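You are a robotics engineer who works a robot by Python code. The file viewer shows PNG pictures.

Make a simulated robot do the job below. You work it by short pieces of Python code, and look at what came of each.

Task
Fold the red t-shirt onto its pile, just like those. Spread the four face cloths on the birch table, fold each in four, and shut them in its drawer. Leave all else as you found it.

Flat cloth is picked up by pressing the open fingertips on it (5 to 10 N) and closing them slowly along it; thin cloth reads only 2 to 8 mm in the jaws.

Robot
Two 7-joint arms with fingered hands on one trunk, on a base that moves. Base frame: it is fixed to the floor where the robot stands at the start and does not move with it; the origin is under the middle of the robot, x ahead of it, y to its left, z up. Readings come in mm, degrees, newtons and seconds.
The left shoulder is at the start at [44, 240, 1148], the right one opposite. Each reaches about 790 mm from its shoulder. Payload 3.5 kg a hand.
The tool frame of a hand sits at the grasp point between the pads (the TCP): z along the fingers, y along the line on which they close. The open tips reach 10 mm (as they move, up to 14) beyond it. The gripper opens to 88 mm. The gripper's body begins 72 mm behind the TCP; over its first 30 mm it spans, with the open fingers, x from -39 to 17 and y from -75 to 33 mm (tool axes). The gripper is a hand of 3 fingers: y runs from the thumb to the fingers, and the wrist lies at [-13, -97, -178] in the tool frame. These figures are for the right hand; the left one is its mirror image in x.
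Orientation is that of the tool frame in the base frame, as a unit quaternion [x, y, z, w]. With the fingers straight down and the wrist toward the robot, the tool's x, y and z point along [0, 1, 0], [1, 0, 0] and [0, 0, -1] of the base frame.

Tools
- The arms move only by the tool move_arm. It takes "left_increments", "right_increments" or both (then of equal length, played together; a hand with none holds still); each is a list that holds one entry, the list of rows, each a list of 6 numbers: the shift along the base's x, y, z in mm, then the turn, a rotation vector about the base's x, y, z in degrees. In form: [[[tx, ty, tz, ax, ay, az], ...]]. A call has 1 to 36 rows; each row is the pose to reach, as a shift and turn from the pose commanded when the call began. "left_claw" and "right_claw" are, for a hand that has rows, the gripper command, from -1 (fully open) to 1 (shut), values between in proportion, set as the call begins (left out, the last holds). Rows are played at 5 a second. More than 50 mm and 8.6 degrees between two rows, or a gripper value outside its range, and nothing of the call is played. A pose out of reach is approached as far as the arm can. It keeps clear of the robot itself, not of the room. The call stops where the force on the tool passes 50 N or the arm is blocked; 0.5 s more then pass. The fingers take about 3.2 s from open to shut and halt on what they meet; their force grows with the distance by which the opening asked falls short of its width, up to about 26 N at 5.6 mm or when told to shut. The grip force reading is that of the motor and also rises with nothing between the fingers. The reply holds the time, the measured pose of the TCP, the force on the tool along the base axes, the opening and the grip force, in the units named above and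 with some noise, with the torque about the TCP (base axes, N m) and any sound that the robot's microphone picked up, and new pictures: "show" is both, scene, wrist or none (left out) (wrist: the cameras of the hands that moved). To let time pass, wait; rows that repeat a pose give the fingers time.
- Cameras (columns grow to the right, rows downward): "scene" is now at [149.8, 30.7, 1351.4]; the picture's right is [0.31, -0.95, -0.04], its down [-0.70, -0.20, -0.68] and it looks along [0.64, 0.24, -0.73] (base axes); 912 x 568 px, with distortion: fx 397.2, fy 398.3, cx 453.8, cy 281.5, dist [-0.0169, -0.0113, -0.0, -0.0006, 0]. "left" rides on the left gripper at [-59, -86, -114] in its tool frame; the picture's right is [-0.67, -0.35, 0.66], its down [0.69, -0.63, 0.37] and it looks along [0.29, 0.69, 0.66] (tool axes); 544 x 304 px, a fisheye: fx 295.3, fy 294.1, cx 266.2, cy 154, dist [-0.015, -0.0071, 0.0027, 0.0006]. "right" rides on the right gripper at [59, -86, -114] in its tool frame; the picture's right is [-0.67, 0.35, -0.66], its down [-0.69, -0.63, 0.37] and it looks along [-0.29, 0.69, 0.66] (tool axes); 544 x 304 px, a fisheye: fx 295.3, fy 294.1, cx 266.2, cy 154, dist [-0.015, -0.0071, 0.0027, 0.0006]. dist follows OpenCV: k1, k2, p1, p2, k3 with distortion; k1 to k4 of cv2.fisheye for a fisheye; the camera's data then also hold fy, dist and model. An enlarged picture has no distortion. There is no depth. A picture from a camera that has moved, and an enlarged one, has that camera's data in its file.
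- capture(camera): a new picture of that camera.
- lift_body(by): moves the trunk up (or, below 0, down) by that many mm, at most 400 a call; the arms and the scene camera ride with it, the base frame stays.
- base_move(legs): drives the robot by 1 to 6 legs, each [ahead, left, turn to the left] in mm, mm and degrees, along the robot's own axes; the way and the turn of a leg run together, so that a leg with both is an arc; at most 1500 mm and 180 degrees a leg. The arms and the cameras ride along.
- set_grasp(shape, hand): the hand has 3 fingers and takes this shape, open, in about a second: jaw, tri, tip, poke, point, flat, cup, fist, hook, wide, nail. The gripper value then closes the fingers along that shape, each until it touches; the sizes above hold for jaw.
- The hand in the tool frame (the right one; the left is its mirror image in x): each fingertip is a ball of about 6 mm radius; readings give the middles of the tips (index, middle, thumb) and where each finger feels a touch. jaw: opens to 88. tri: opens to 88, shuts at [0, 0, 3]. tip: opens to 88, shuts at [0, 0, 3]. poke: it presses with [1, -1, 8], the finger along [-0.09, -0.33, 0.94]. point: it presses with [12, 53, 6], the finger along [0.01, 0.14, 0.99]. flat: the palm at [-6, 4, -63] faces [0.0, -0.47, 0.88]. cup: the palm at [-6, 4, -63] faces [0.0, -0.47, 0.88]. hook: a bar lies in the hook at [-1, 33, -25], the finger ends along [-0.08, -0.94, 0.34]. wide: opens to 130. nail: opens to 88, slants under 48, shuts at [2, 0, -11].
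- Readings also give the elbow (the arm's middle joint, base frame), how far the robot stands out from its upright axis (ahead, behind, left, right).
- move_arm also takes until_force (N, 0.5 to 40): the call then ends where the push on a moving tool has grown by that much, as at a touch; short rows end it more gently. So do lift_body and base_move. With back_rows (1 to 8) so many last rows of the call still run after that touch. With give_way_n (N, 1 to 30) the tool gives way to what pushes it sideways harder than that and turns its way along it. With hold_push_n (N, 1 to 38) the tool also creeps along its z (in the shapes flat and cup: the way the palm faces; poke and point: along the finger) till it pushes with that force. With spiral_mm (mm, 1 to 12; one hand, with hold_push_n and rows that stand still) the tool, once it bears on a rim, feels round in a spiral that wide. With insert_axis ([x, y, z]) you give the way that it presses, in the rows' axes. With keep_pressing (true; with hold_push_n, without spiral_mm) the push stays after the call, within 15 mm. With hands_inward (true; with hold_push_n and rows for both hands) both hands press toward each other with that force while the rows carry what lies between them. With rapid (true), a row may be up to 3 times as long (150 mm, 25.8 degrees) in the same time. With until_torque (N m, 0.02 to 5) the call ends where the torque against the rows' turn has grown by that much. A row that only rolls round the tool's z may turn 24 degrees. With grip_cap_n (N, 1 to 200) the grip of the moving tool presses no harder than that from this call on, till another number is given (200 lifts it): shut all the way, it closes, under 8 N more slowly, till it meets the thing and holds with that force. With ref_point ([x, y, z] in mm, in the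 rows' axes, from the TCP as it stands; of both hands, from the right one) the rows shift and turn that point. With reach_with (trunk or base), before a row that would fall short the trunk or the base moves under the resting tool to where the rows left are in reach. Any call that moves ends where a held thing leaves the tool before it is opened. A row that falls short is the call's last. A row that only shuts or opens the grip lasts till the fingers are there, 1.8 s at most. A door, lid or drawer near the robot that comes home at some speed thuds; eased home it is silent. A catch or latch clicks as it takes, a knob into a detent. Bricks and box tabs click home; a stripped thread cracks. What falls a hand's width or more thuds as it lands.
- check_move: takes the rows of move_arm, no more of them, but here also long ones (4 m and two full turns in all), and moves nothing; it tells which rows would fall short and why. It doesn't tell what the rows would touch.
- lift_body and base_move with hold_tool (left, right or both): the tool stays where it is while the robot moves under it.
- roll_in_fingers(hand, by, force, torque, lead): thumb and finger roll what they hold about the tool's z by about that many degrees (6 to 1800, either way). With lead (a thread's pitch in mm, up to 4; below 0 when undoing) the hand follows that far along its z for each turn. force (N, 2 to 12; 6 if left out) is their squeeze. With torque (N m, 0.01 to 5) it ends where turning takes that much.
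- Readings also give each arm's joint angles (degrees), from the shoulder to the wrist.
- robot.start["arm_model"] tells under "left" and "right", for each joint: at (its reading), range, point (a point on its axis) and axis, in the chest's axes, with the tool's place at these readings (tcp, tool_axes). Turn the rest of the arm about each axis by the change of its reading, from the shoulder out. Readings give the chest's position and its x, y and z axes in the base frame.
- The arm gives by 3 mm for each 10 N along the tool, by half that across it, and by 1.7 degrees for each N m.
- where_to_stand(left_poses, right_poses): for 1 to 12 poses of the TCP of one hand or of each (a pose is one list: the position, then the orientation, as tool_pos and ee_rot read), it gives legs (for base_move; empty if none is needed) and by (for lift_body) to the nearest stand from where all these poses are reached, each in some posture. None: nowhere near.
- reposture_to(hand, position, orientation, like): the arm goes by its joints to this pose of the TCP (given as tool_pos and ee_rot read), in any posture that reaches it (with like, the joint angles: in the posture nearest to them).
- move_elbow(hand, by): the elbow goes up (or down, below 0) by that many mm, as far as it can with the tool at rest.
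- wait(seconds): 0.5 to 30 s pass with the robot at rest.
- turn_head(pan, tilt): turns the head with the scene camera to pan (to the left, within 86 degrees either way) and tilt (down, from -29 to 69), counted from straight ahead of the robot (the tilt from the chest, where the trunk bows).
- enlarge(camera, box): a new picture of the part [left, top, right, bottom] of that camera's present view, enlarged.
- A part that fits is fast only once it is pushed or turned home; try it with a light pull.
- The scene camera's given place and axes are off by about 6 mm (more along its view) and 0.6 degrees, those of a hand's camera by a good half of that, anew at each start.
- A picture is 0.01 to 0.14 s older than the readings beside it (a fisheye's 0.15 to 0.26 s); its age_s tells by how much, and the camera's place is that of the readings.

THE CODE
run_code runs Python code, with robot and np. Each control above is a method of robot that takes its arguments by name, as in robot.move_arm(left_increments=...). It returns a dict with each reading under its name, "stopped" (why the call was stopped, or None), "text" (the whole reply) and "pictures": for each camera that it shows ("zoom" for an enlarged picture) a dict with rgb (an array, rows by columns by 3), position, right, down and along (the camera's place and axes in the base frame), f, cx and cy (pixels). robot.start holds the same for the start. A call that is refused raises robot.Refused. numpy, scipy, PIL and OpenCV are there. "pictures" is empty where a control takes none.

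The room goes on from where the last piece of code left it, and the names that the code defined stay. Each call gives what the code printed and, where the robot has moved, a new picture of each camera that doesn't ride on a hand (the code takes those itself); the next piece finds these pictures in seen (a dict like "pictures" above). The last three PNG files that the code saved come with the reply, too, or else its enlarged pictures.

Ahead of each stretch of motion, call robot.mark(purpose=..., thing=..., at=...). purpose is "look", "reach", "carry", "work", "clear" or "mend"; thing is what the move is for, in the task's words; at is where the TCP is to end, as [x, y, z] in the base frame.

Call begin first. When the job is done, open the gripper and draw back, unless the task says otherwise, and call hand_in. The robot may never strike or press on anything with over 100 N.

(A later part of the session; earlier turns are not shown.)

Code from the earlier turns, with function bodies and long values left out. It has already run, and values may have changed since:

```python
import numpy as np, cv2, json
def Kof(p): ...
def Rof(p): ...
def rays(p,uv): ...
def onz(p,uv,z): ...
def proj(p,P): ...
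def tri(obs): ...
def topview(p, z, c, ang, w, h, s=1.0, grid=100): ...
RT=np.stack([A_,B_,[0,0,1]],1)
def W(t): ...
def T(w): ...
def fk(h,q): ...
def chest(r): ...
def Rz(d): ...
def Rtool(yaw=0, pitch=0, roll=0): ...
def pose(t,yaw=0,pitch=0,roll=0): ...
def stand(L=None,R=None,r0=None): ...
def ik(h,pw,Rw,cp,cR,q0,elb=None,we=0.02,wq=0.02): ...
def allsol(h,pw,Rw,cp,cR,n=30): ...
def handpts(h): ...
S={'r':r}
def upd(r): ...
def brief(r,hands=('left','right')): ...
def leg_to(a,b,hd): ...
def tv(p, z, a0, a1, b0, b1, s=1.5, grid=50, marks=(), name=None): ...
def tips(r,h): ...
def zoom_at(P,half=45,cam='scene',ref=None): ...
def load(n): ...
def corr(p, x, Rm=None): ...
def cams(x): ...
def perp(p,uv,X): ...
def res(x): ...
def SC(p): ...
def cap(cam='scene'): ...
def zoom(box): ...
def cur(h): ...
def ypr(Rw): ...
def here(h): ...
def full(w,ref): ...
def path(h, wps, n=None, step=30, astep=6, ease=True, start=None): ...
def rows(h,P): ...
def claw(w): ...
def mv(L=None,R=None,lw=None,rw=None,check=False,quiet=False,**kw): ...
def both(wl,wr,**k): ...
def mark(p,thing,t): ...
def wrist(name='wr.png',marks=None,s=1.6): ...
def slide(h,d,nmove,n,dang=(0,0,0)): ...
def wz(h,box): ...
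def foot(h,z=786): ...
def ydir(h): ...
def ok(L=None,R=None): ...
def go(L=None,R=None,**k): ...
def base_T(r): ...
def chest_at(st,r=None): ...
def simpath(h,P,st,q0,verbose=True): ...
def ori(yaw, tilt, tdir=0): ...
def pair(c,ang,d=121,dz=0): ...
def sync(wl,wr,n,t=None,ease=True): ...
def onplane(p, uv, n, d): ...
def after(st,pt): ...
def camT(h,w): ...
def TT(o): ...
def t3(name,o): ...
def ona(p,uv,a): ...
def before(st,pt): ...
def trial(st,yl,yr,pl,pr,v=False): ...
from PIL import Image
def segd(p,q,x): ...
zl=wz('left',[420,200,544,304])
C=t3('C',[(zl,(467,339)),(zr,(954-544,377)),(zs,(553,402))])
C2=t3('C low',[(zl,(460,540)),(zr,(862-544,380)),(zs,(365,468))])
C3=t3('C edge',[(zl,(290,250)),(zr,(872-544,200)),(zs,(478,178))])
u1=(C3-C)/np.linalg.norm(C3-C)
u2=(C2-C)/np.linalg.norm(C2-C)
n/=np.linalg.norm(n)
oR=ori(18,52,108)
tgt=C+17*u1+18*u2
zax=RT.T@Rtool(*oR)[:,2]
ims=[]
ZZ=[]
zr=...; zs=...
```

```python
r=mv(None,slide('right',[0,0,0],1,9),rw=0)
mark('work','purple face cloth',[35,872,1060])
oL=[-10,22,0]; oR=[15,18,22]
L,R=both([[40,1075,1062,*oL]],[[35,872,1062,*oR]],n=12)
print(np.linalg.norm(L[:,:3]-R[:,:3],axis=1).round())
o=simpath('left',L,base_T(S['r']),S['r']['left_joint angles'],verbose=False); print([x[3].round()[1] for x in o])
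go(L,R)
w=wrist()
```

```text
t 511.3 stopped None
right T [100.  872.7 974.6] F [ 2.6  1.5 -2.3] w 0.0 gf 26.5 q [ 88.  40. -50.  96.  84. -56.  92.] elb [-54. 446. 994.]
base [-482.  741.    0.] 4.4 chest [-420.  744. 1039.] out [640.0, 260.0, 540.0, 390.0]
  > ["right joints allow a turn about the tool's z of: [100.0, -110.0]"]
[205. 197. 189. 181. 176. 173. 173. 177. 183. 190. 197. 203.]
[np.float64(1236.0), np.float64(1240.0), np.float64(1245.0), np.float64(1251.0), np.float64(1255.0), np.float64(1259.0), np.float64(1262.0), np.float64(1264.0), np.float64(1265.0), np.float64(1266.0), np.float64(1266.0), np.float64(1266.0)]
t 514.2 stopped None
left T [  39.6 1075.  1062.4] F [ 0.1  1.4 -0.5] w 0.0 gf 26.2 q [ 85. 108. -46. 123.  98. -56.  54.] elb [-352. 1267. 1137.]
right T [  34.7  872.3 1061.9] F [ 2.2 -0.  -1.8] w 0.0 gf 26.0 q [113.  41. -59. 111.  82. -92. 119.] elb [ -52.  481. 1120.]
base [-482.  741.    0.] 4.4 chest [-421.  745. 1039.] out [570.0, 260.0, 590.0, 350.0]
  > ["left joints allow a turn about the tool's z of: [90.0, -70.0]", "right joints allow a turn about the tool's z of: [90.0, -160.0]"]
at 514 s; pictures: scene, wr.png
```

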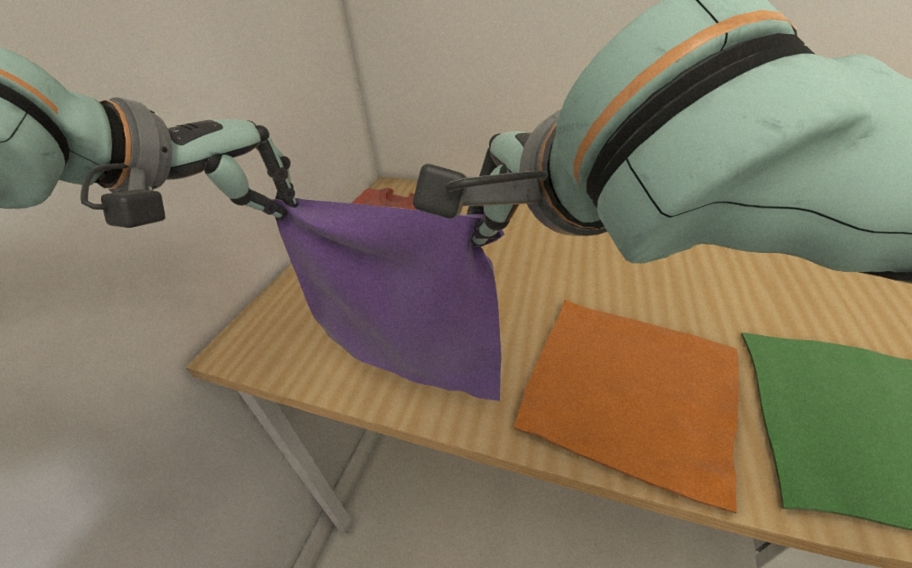

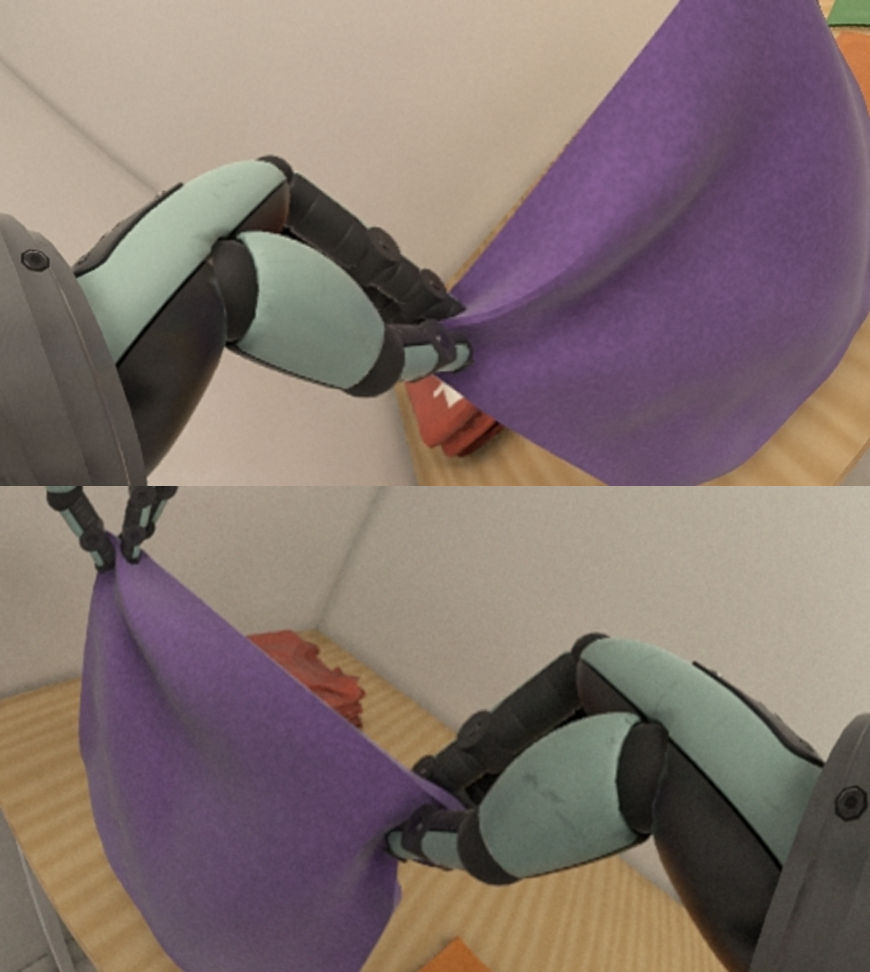

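```python
zs=zoom([270,190,530,420]); Image.fromarray(zs['rgb']).save('zs.png')
p1=cap('scene')
for uv in [(499,399),(430,383),(355,357),(320,325)]:
    d=rays(p1,[uv]); 
    print(uv,[T(onz(p1,[uv],z))[0].round().tolist() for z in (830,850,900)])
```

```text
(499, 399) [[31.0, 856.0, 830.0], [18.0, 852.0, 850.0], [-14.0, 845.0, 900.0]]
(430, 383) [[30.0, 944.0, 830.0], [17.0, 936.0, 850.0], [-15.0, 918.0, 900.0]]
(355, 357) [[42.0, 1057.0, 830.0], [28.0, 1045.0, 850.0], [-5.0, 1012.0, 900.0]]
(320, 325) [[82.0, 1140.0, 830.0], [66.0, 1123.0, 850.0], [28.0, 1081.0, 900.0]]
at 516 s; pictures: zs.png
```

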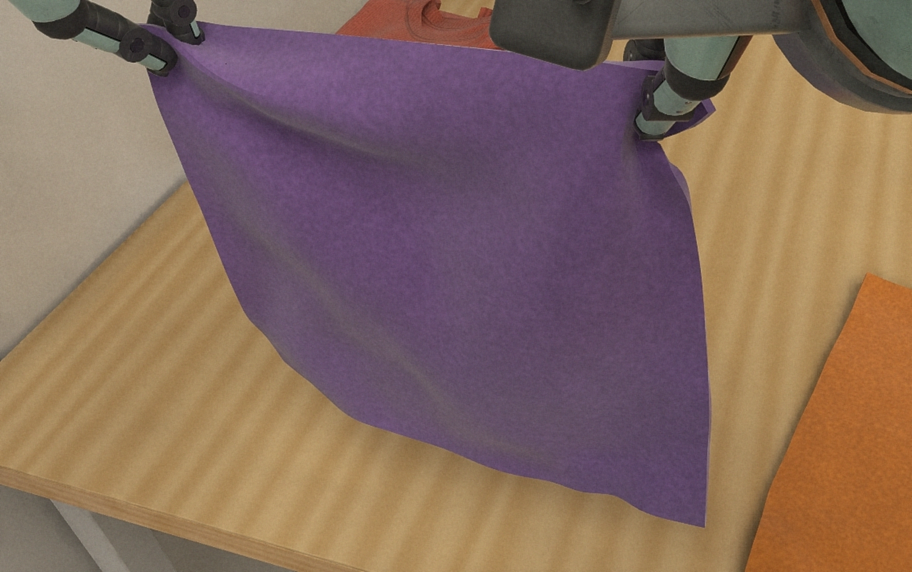

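```python
stn=base_T(S['r'])
for pit in (0,-10):
    wl=[[-65,1076,1030,-10,pit,0],[-75,1076,960,-10,pit,0],[-60,1076,900,-10,pit,0],[40,1076,850,-10,0,0],[150,1074,825,-10,0,0],[228,1072,803,-10,0,0]]
    wr=[[-70,873,1030,20,pit,22],[-80,873,960,20,pit,22],[-65,873,900,20,pit,22],[35,873,850,20,0,20],[143,871,825,20,0,18],[220,869,803,20,0,15]]
    L,R=sync(wl,wr,n=26)
    mv(L,R,check=True)
    for h,P in (('left',L),('right',R)):
        o=simpath(h,P,stn,S['r'][h+'_joint angles'],verbose=False)
        print(h,[ (int(x[3][1]),round(x[1])) for x in o][::2]); print(o[8][0].round(),o[8][3].round())
```

```text
every row is in reach
left [(1266, 0), (1265, 0), (1263, 0), (1261, 0), (1258, 0), (1263, 0), (1270, 0), (1271, 0), (1261, 0), (1246, 0), (1225, 0), (1202, 0), (1179, 0)]
[ 83. 120. -53. 137. 114. -63.  52.] [-411. 1259. 1158.]
right [(483, 0), (487, 0), (491, 0), (494, 0), (497, 0), (495, 0), (488, 0), (483, 0), (487, 0), (497, 0), (514, 0), (536, 0), (562, 0)]
[112.  37. -65. 123.  93. -94. 134.] [ -46.  497. 1107.]
every row is in reach
left [(1266, 0), (1265, 0), (1265, 0), (1265, 0), (1266, 0), (1266, 0), (1270, 0), (1271, 0), (1266, 0), (1250, 0), (1229, 0), (1205, 0), (1180, 0)]
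[ 90. 109. -48. 126. 132. -91.  59.] [-358. 1266. 1142.]
right [(484, 0), (489, 0), (495, 0), (499, 0), (500, 0), (499, 0), (495, 0), (486, 0), (485, 0), (494, 0), (510, 0), (533, 0), (561, 0)]
[117.  38. -62. 113. 111. -95. 126.] [ -52.  500. 1133.]
at 516 s; pictures: scene
```

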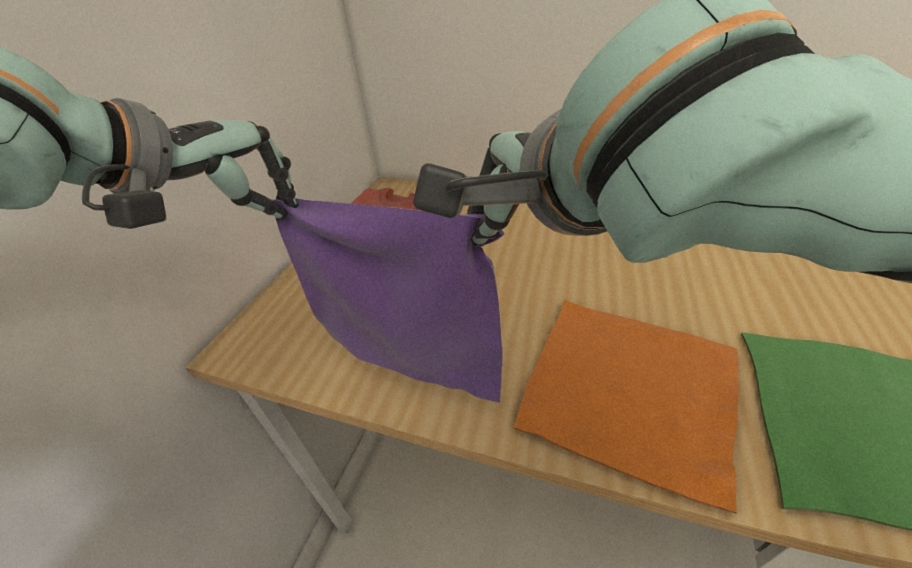

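```python
pit=-4
wl=[[-60,1078,1035,-10,pit,0],[-75,1079,960,-10,pit,0],[-55,1079,895,-10,pit,0],[40,1079,845,-10,0,0],[170,1077,820,-10,0,0]]
wr=[[-65,876,1035,20,pit,22],[-80,877,960,20,pit,22],[-60,877,895,20,pit,22],[35,877,845,20,0,20],[163,875,820,20,0,18]]
L,R=sync(wl,wr,n=24)
mark('work','purple face cloth',[163,875,820])
go(L,R)
upd(robot.turn_head(pan=18,tilt=42))
w=wrist()
```

```text
t 521.3 stopped None
left T [ 170.2 1076.6  819.3] F [-0.   0.2 -1. ] w 0.0 gf 26.1 q [ 81.  70. -64.  85.  90. -60.  41.] elb [-191. 1217. 1026.]
right T [163.5 874.8 819.3] F [ 0.8  0.4 -2.4] w 0.0 gf 26.0 q [ 94.  27. -68.  72.  76. -62.  77.] elb [-46. 523. 992.]
base [-482.  741.    0.] 4.4 chest [-419.  745. 1039.] out [710.0, 260.0, 520.0, 320.0]
  > ["left joints allow a turn about the tool's z of: [70.0, -130.0]", "right joints allow a turn about the tool's z of: [70.0, -70.0]"]
at 522 s; pictures: scene, wr.png
```

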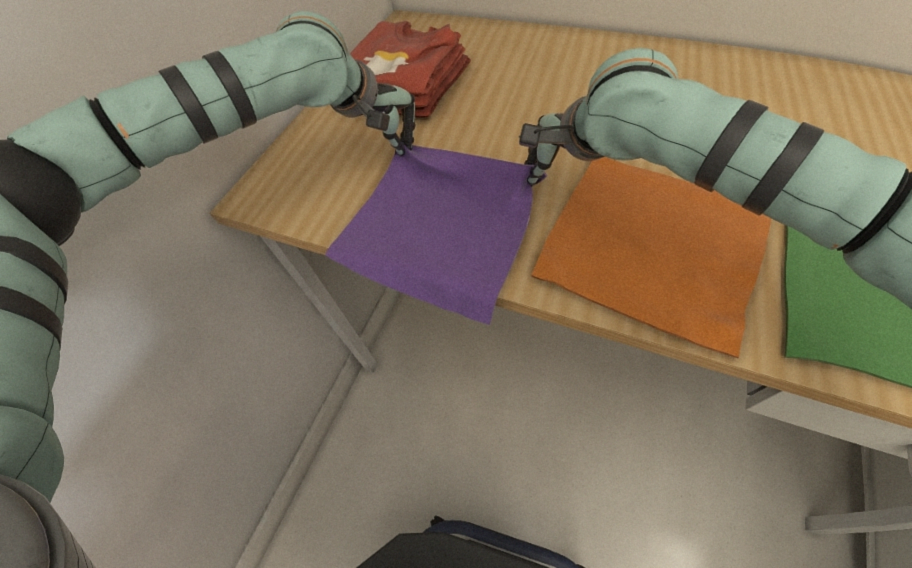

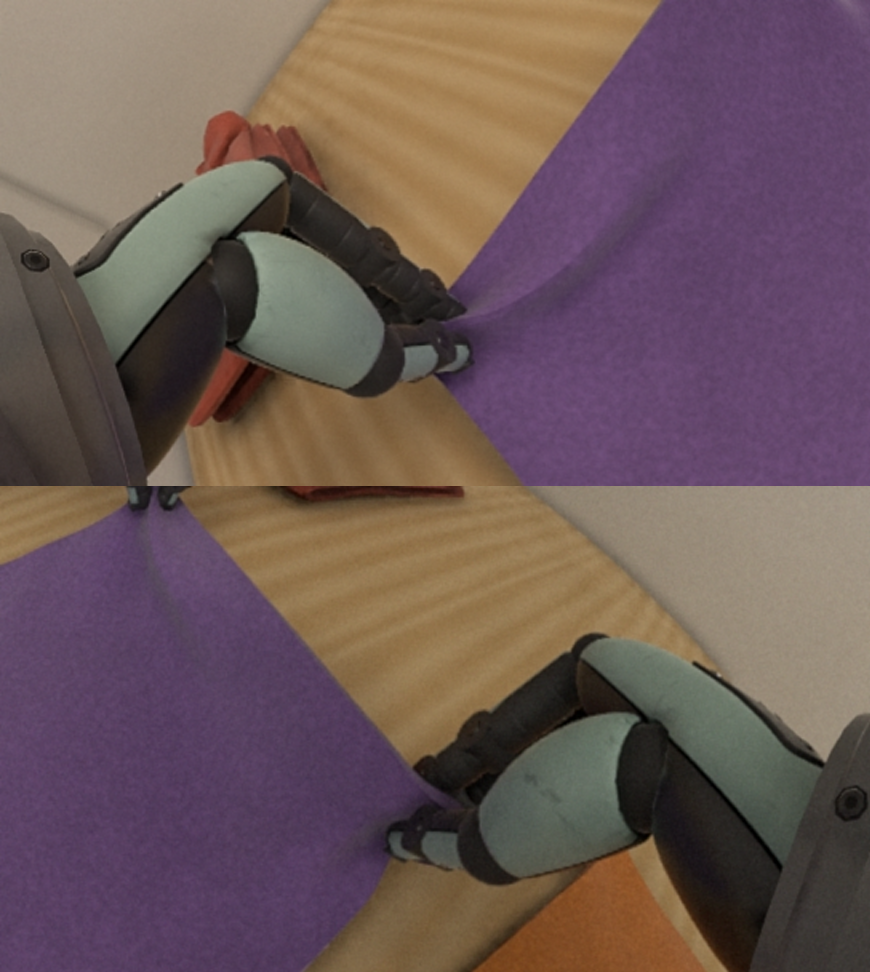

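```python
p1=cap('scene'); print(T(onz(p1,[(327,255),(490,323),(213,214),(500,298)],782)).round())
L,R=both([[205,1076,808,-10,0,0],[214,1076,800,-10,0,0]],[[208,873,808,20,0,14],[222,873,800,20,0,12]],n=6)
mark('work','purple face cloth',[222,873,800])
go(L,R)
p1=cap('scene'); tv(p1,784,-60,320,780,1160,s=2,grid=20,name='c1.png');
```

```text
[[ -27. 1113.  782.]
 [ -53.  865.  782.]
 [ -15. 1333.  782.]
 [ -17.  864.  782.]]
t 524.1 stopped None
left T [ 214.7 1076.8  799.8] F [-0.4 -0.5  0.1] w 0.0 gf 26.5 q [ 82.  60. -63.  70.  91. -58.  31.] elb [-159. 1185. 1007.]
right T [222.  873.4 800.4] F [-0.3  0.8 -1.9] w 0.0 gf 25.7 q [ 97.  16. -67.  45.  80. -59.  58.] elb [-53. 583. 994.]
base [-482.  741.    0.] 4.4 chest [-419.  745. 1039.] out [760.0, 260.0, 490.0, 300.0]
  > ["left joints allow a turn about the tool's z of: [50.0, -100.0]", "right joints allow a turn about the tool's z of: [30.0, -30.0]"]
at 524 s; pictures: scene, c1.png
```

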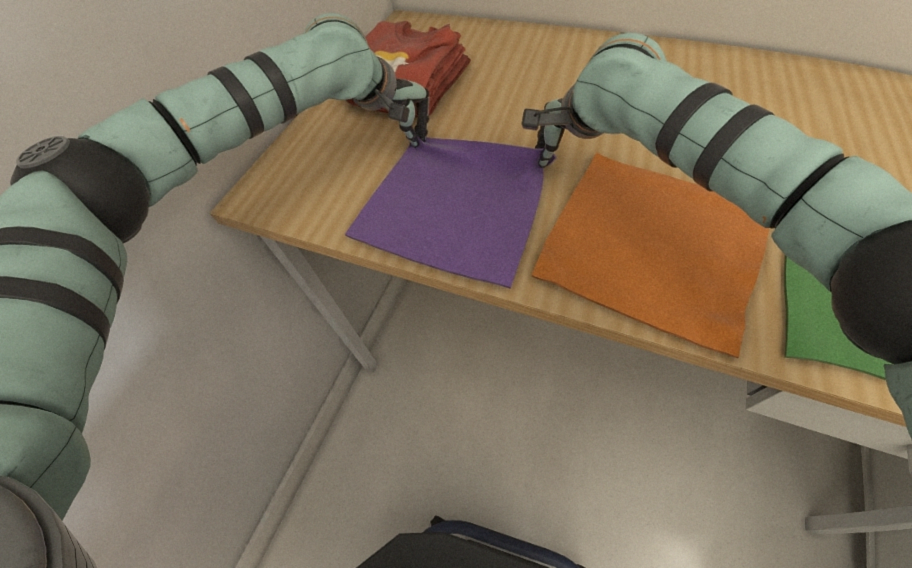

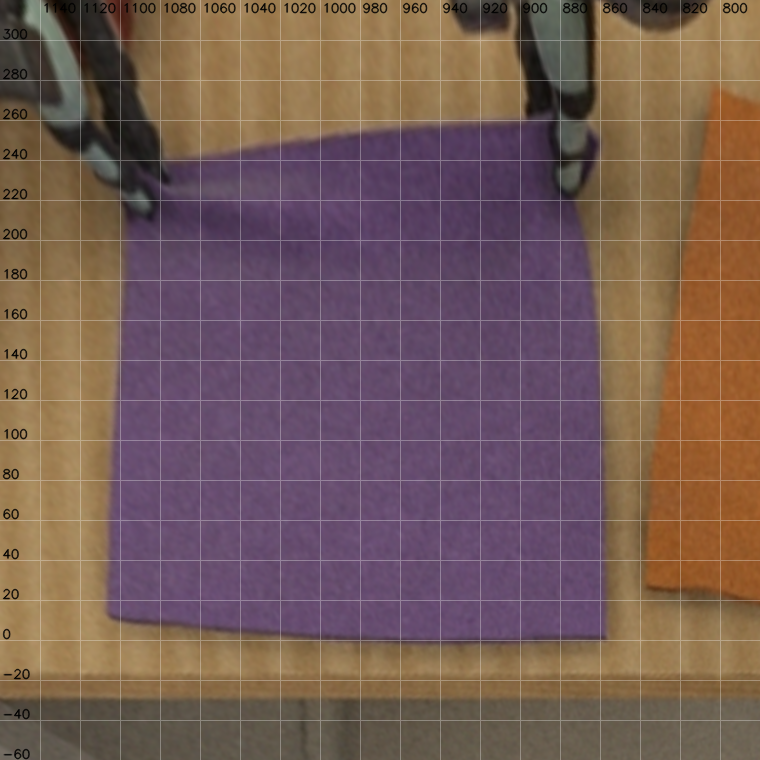

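```python
mark('clear','purple face cloth',[222,873,845])
mv(slide('left',[3,0,2],3,5),slide('right',[4,0,2],3,5),lw=36,rw=36)
L,R=both([[215,1072,842,-10,0,0]],[[222,873,842,15,0,8]],n=4)
go(L,R)
w=wrist()
p1=cap('scene'); tv(p1,784,-60,320,780,1160,s=2,grid=20,name='c1.png');
```

```text
t 525.7 stopped None
left T [ 217.6 1076.2  802. ] F [-0.6 -0.1 -1.6] w 36.0 gf 0.1 q [ 82.  60. -63.  69.  91. -58.  31.] elb [-156. 1183. 1007.]
right T [226.6 873.  801.8] F [ 0.5  1.4 -3.1] w 36.7 gf 0.2 q [ 97.  15. -66.  43.  81. -59.  56.] elb [-55. 588. 995.]
base [-482.  741.    0.] 4.4 chest [-419.  745. 1039.] out [780.0, 260.0, 480.0, 300.0]
  > ["left joints allow a turn about the tool's z of: [40.0, -100.0]", "right joints allow a turn about the tool's z of: [30.0, -30.0]"]
t 527.0 stopped None
left T [ 215.  1071.8  842. ] F [ 0.4  0.8 -2. ] w 36.0 gf 0.0 q [ 86.  62. -64.  72.  94. -62.  34.] elb [-158. 1187. 1030.]
right T [220.6 872.4 842.8] F [ 0.5 -0.4 -1.9] w 36.7 gf 0.1 q [102.  17. -70.  49.  81. -68.  69.] elb [ -50.  585. 1024.]
base [-482.  741.    0.] 4.4 chest [-419.  745. 1039.] out [770.0, 260.0, 490.0, 300.0]
  > ["left joints allow a turn about the tool's z of: [50.0, -100.0]", "right joints allow a turn about the tool's z of: [30.0, -40.0]"]
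at 527 s; pictures: scene, wr.png, c1.png
```

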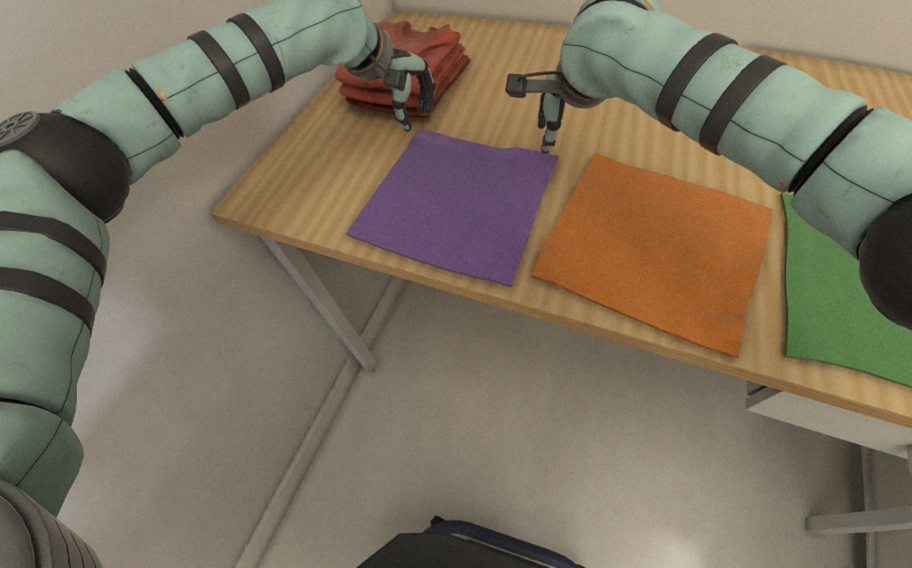

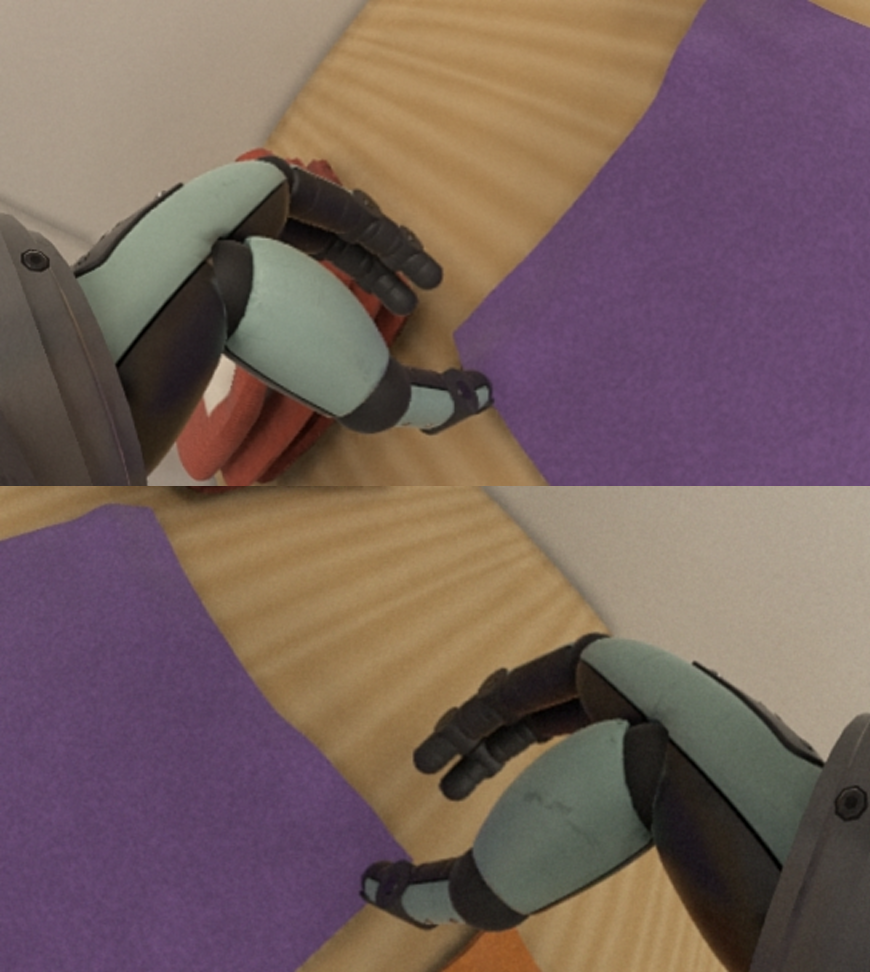

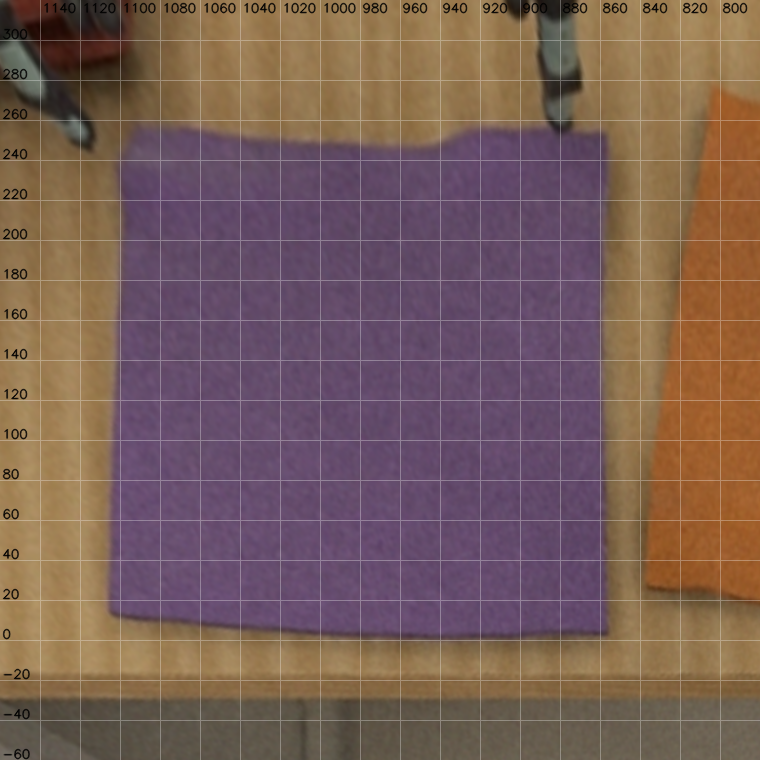

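```python
upd(robot.wait(seconds=1.0))
mark('reach','purple face cloth',[223,876,794])
L,R=both([[224,1076,815,-6,1,0],[224,1077,800,-6,1,0]],[[222,876,815,9,1,10],[222,876,800,9,1,10]],n=4)
go(L,R,lw=34,rw=34)
print(foot('left').round(),foot('right').round())
mv(slide('left',[0,0,0],1,4),slide('right',[0,0,0],1,4),hold_push_n=6)
w=wrist()
```

```text
t 529.2 stopped None
left T [ 224.  1077.3  799.8] F [0.6 0.3 0.3] w 33.8 gf 0.1 q [ 83.  60. -65.  68.  88. -57.  37.] elb [-153. 1180. 1009.]
right T [222.3 876.4 799.5] F [ 1.   0.  -0.7] w 34.2 gf 0.0 q [ 99.  14. -72.  46.  74. -64.  77.] elb [ -55.  595. 1002.]
base [-482.  741.    0.] 4.4 chest [-419.  745. 1039.] out [780.0, 260.0, 480.0, 300.0]
  > ["left joints allow a turn about the tool's z of: [50.0, -90.0]", "right joints allow a turn about the tool's z of: [20.0, -50.0]"]
[[ 246. 1069.  786.]
 [ 248. 1084.  786.]
 [ 201. 1079.  786.]] [[244. 886. 786.]
 [246. 872. 786.]
 [200. 873. 786.]]
t 530.3 stopped None
left T [ 223.9 1076.8  792.7] F [0.6 0.9 4. ] w 34.0 gf 0.0 q [ 82.  59. -65.  67.  87. -56.  37.] elb [-153. 1178. 1004.]
right T [221.1 877.6 792.6] F [ 0.9 -0.6  3.8] w 35.1 gf 0.0 q [ 99.  13. -72.  45.  73. -63.  76.] elb [-57. 599. 998.]
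base [-482.  741.    0.] 4.4 chest [-421.  744. 1039.] out [780.0, 260.0, 480.0, 300.0]
  > ["left joints allow a turn about the tool's z of: [50.0, -90.0]", "right joints allow a turn about the tool's z of: [20.0, -40.0]"]
at 530 s; pictures: scene, wr.png
```

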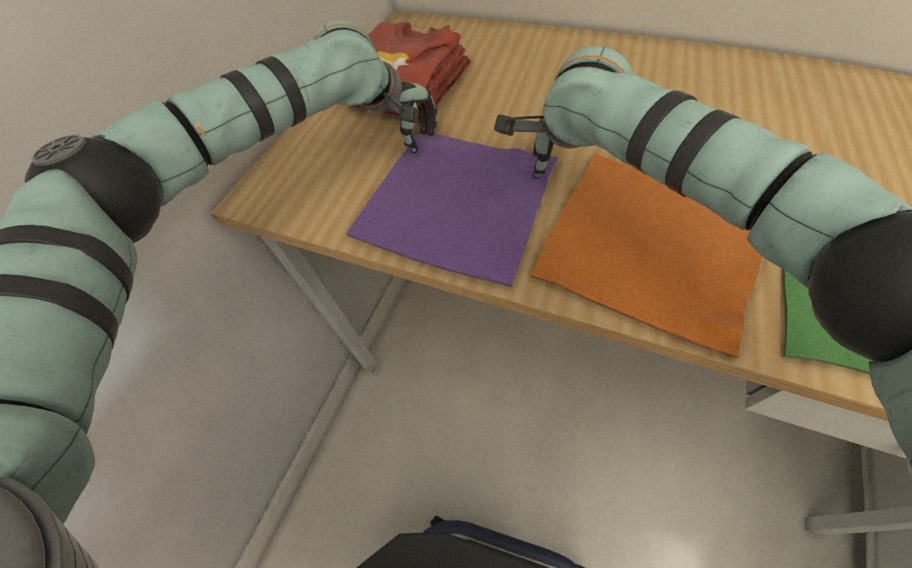

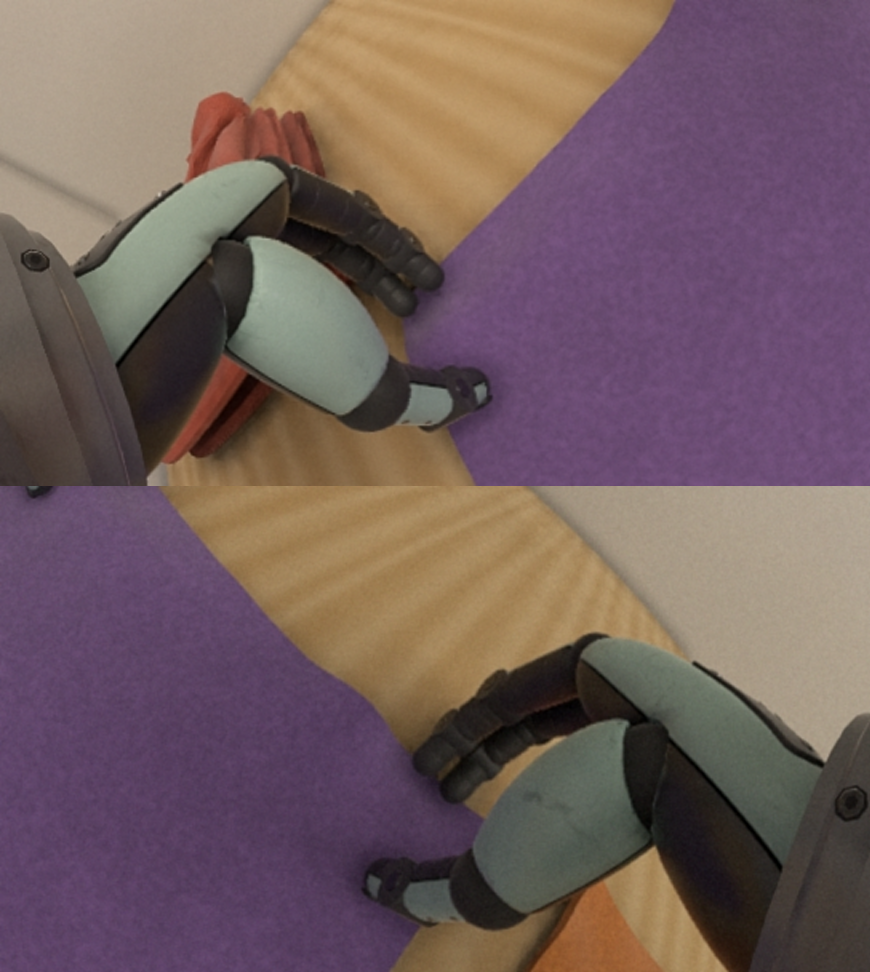

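```python
r=mv(slide('left',[0,0,0],1,8),slide('right',[0,0,0],1,8),lw=0,rw=0,hold_push_n=6)
mark('work','purple face cloth',[60,877,822])
wl=[[217,1077,826,-6,7,0],[186,1079,862,-5,15,0],[135,1082,873,-4,23,0],[88,1085,852,-3,29,0],[66,1086,824,-3,31,0]]
wr=[[214,877,826,8,7,9],[182,877,862,6,15,7],[129,877,873,4,23,4],[80,877,852,2,29,2],[57,877,824,1,31,0]]
L,R=sync(wl,wr,n=14)
o=simpath('left',L,base_T(S['r']),S['r']['left_joint angles'],verbose=False); print([int(x[3][1]) for x in o])
go(L,R)
w=wrist()
p1=cap('scene'); tv(p1,788,-60,320,780,1160,s=2,grid=20,name='c1.png');
```

```text
t 534.0 stopped None
left T [ 223.2 1076.7  792.7] F [ 1.4 -0.2  5.5] w 0.0 gf 26.2 q [ 82.  59. -65.  67.  88. -56.  36.] elb [-152. 1178. 1004.]
right T [220.7 878.  792.8] F [-0.6  0.5  6.5] w 0.0 gf 26.1 q [ 99.  13. -72.  44.  73. -63.  76.] elb [-57. 600. 997.]
base [-482.  741.    0.] 4.4 chest [-422.  744. 1039.] out [760.0, 260.0, 480.0, 300.0]
  > ["left joints allow a turn about the tool's z of: [50.0, -90.0]", "right joints allow a turn about the tool's z of: [20.0, -40.0]"]
[1181, 1189, 1199, 1211, 1225, 1237, 1249, 1258, 1266, 1271, 1274, 1276, 1278, 1278]
t 537.3 stopped None
left T [  66.2 1085.8  820.9] F [0.8 0.5 0.8] w 0.0 gf 26.3 q [ 42.  89. -45. 125.  12. -47. 104.] elb [-320. 1280. 1018.]
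right T [ 56.7 877.5 821.5] F [0.3 3.1 0.3] w 0.0 gf 25.8 q [  93.   15.  -82.   99.   56. -130.  150.] elb [-59. 582. 966.]
base [-482.  741.    0.] 4.4 chest [-421.  746. 1038.] out [590.0, 260.0, 600.0, 300.0]
  > ["left joints allow a turn about the tool's z of: [290.0, -110.0]", "right joints allow a turn about the tool's z of: [50.0, -110.0]"]
at 537 s; pictures: scene, wr.png, c1.png
```

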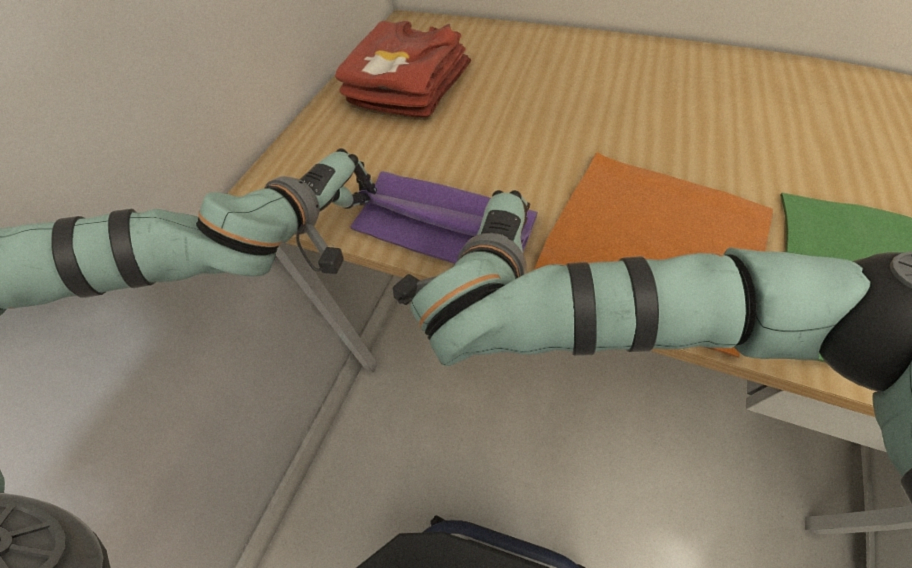

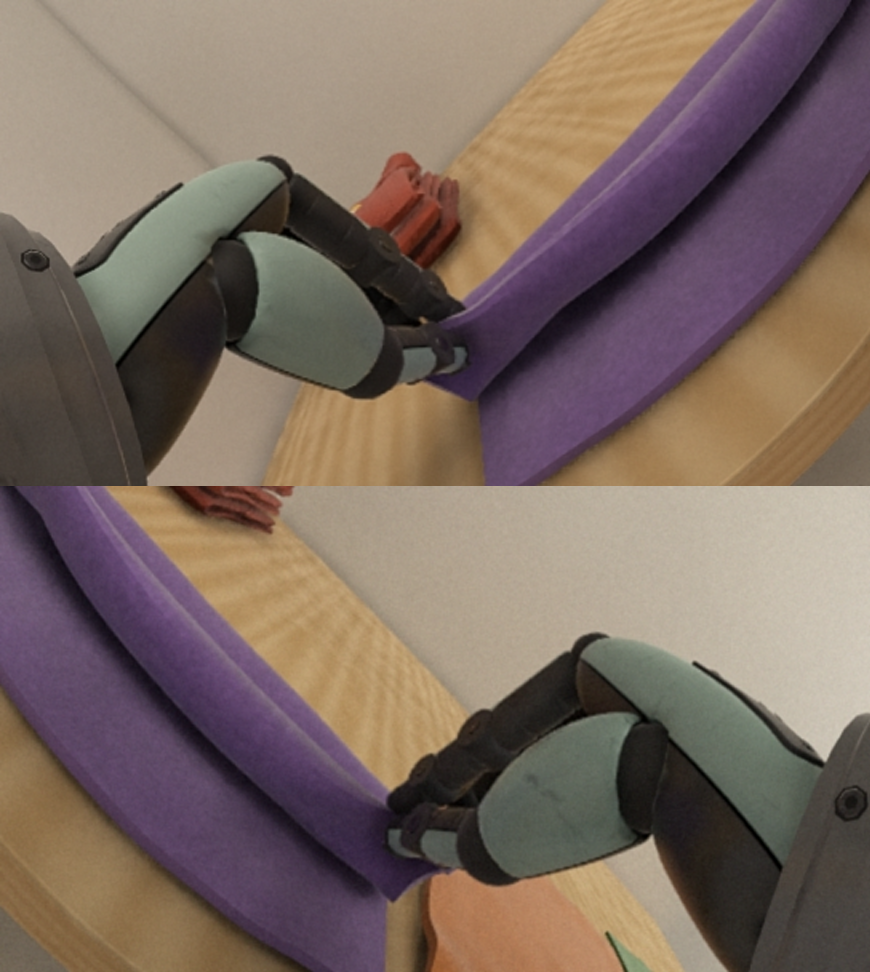

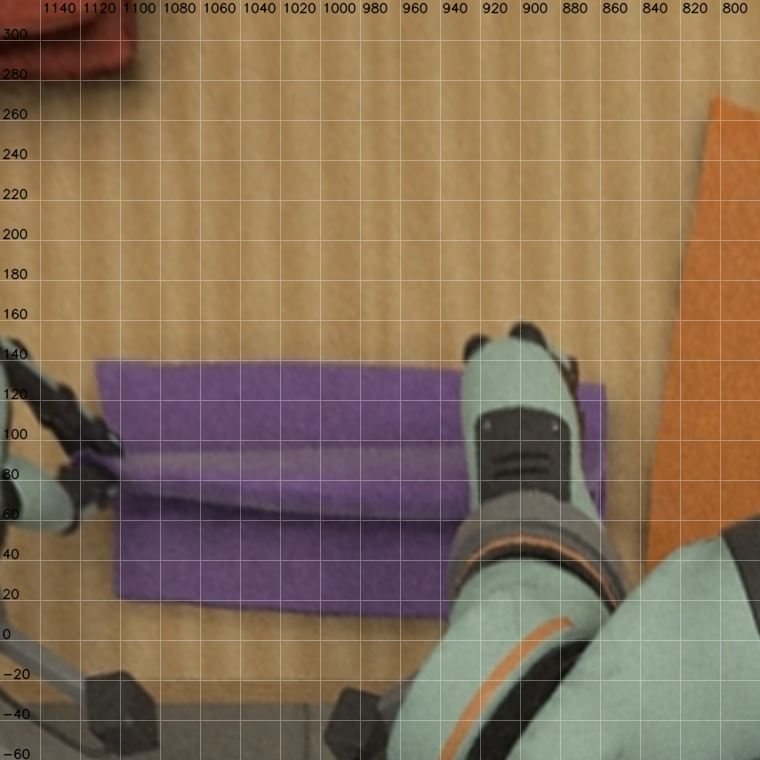

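```python
L,R=both([[68,1085,812,-3,29,0]],[[59,877,812,1,29,0]],n=2)
go(L,R)
mark('clear','purple face cloth',[45,877,865])
mv(slide('left',[0,0,4],4,5),slide('right',[0,0,4],4,5),lw=38,rw=38)
w=wrist('wr0.png')
L,R=both([[58,1080,836,-3,22,0],[70,1070,875,-5,10,0]],[[47,877,836,1,22,0],[60,865,875,5,10,0]],n=6)
go(L,R)
w=wrist()
```

```text
t 538.2 stopped None
left T [  68.8 1084.9  811.9] F [ 0.1  0.5 -0.3] w 0.0 gf 26.7 q [ 44.  88. -47. 124.  16. -47. 101.] elb [-314. 1278. 1015.]
right T [ 59.5 876.1 812. ] F [-0.2  3.   1.1] w 0.0 gf 25.7 q [  94.   15.  -84.   98.   57. -126.  149.] elb [-58. 581. 970.]
base [-482.  741.    0.] 4.4 chest [-420.  745. 1038.] out [600.0, 260.0, 600.0, 300.0]
  > ["left joints allow a turn about the tool's z of: [40.0, -110.0]", "right joints allow a turn about the tool's z of: [50.0, -110.0]"]
t 540.2 stopped None
left T [  68.5 1085.3  815.5] F [-0.2  1.3 -0.3] w 38.0 gf 0.1 q [ 44.  88. -47. 124.  17. -47. 101.] elb [-315. 1279. 1018.]
right T [ 60.4 876.6 814.8] F [-0.1 -0.3 -0.4] w 38.0 gf 0.0 q [  94.   15.  -83.   98.   57. -127.  148.] elb [-58. 581. 971.]
base [-482.  741.    0.] 4.4 chest [-420.  745. 1038.] out [610.0, 260.0, 600.0, 300.0]
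  > ["left joints allow a turn about the tool's z of: [40.0, -110.0]", "right joints allow a turn about the tool's z of: [50.0, -110.0]"]
t 541.9 stopped None
left T [  69.5 1070.1  875.1] F [0.7 0.  1.5] w 38.0 gf 0.0 q [ 70.  91. -54. 121.  72. -58.  70.] elb [-284. 1268. 1067.]
right T [ 60.4 865.5 875.2] F [ 0.1  0.4 -1.9] w 38.0 gf 0.0 q [  98.   22.  -68.   99.   77. -122.  131.] elb [ -46.  555. 1008.]
base [-482.  741.    0.] 4.4 chest [-420.  745. 1039.] out [620.0, 260.0, 580.0, 300.0]
  > ["left joints allow a turn about the tool's z of: [130.0, -70.0]", "right joints allow a turn about the tool's z of: [30.0, -170.0]"]
at 542 s; pictures: scene, wr0.png, wr.png
```

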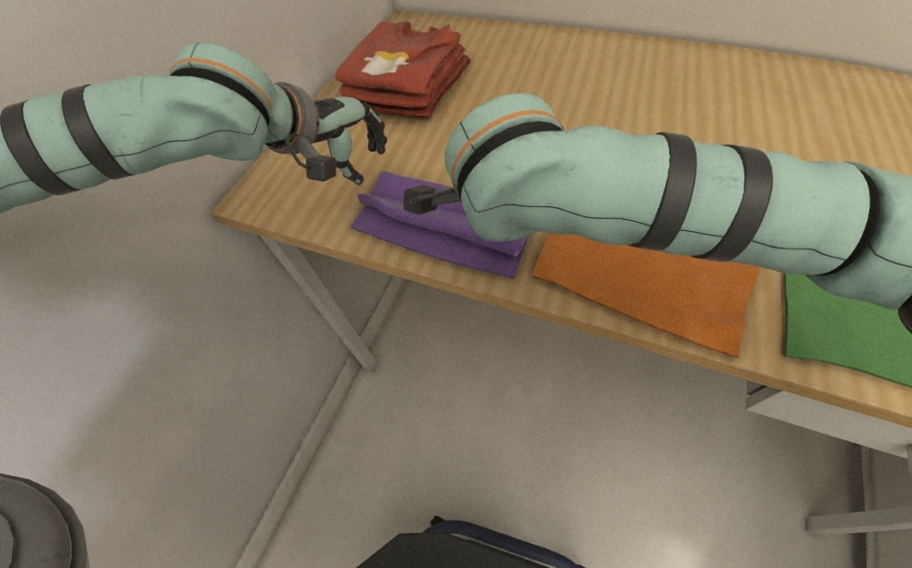

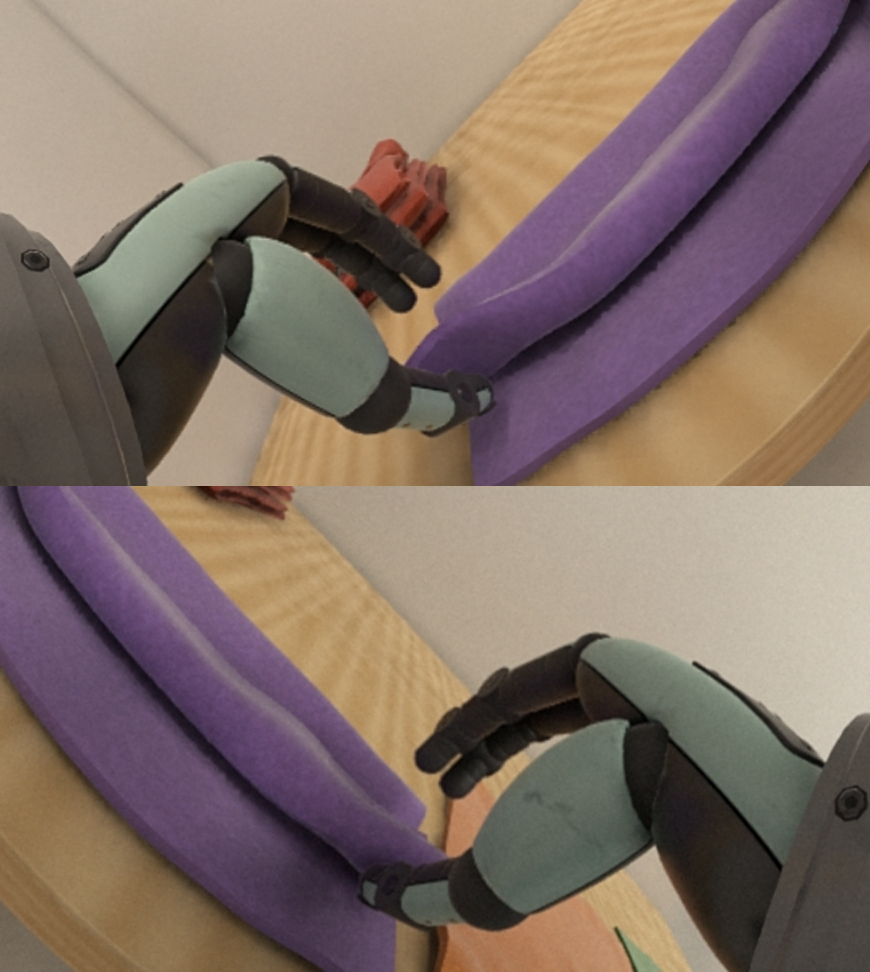

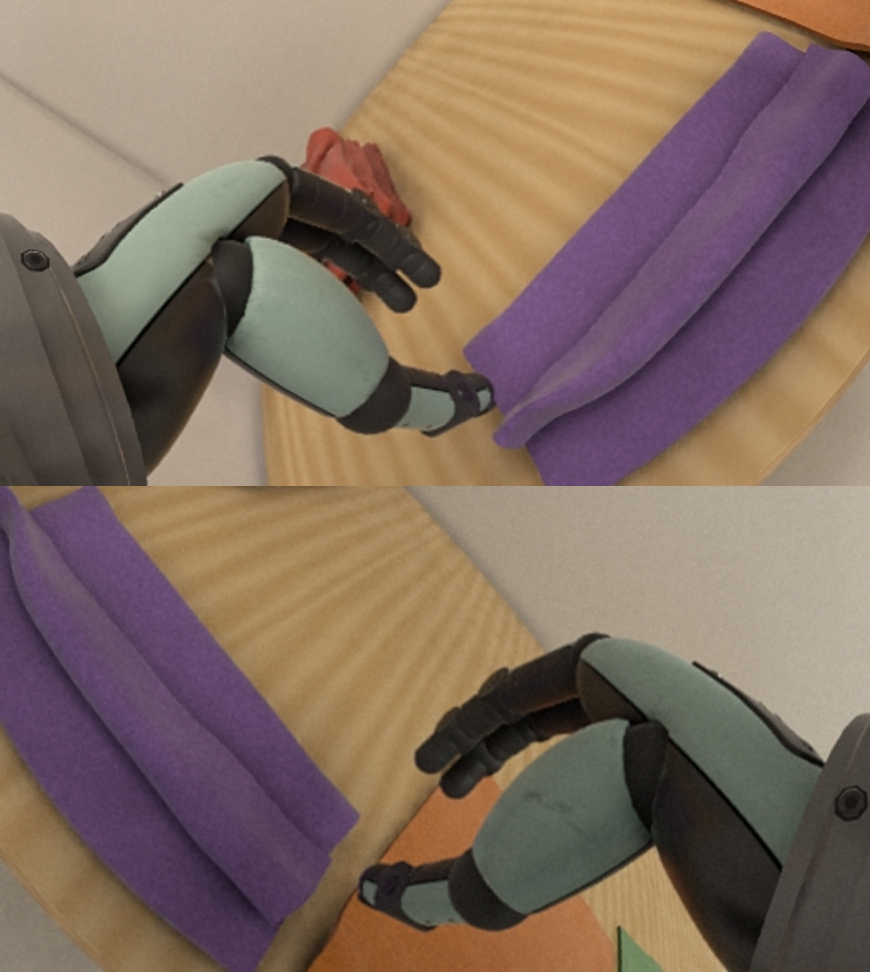

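```python
cl=w['left']; cr=w['right']; p1=cap('scene')
zs=zoom([335,160,455,260]); Image.fromarray(zs['rgb']).save('zs.png')
t3('hem R far corner',[(cl,(808/1.6,45/1.6)),(cr,(331/1.6,(858-486)/1.6))])
t3('fold R corner',[(cl,(763/1.6,32/1.6)),(cr,(359/1.6,(817-486)/1.6))])
t3('fold L corner',[(cl,(465/1.6,353/1.6)),(cr,(97/1.6,(488-486)/1.6)),(p1,(382,172))])
t3('hem L',[(cl,(495/1.6,438/1.6)),(p1,(359,195))])
tv(cl,800,-20,160,840,1130,s=3,grid=20,name='c1.png');tv(cr,800,-20,160,840,1130,s=3,grid=20,name='c2.png');
```

```text
hem R far corner [ 89. 854. 796.] [0.1 0.1]
fold R corner [122. 853. 795.] [0.5 0.5]
fold L corner [ 131. 1102.  797.] [0.1 1.5 1.6]
hem L [  65. 1102.  812.] [1.2 1.2]
at 542 s; pictures: zs.png, c1.png, c2.png
```

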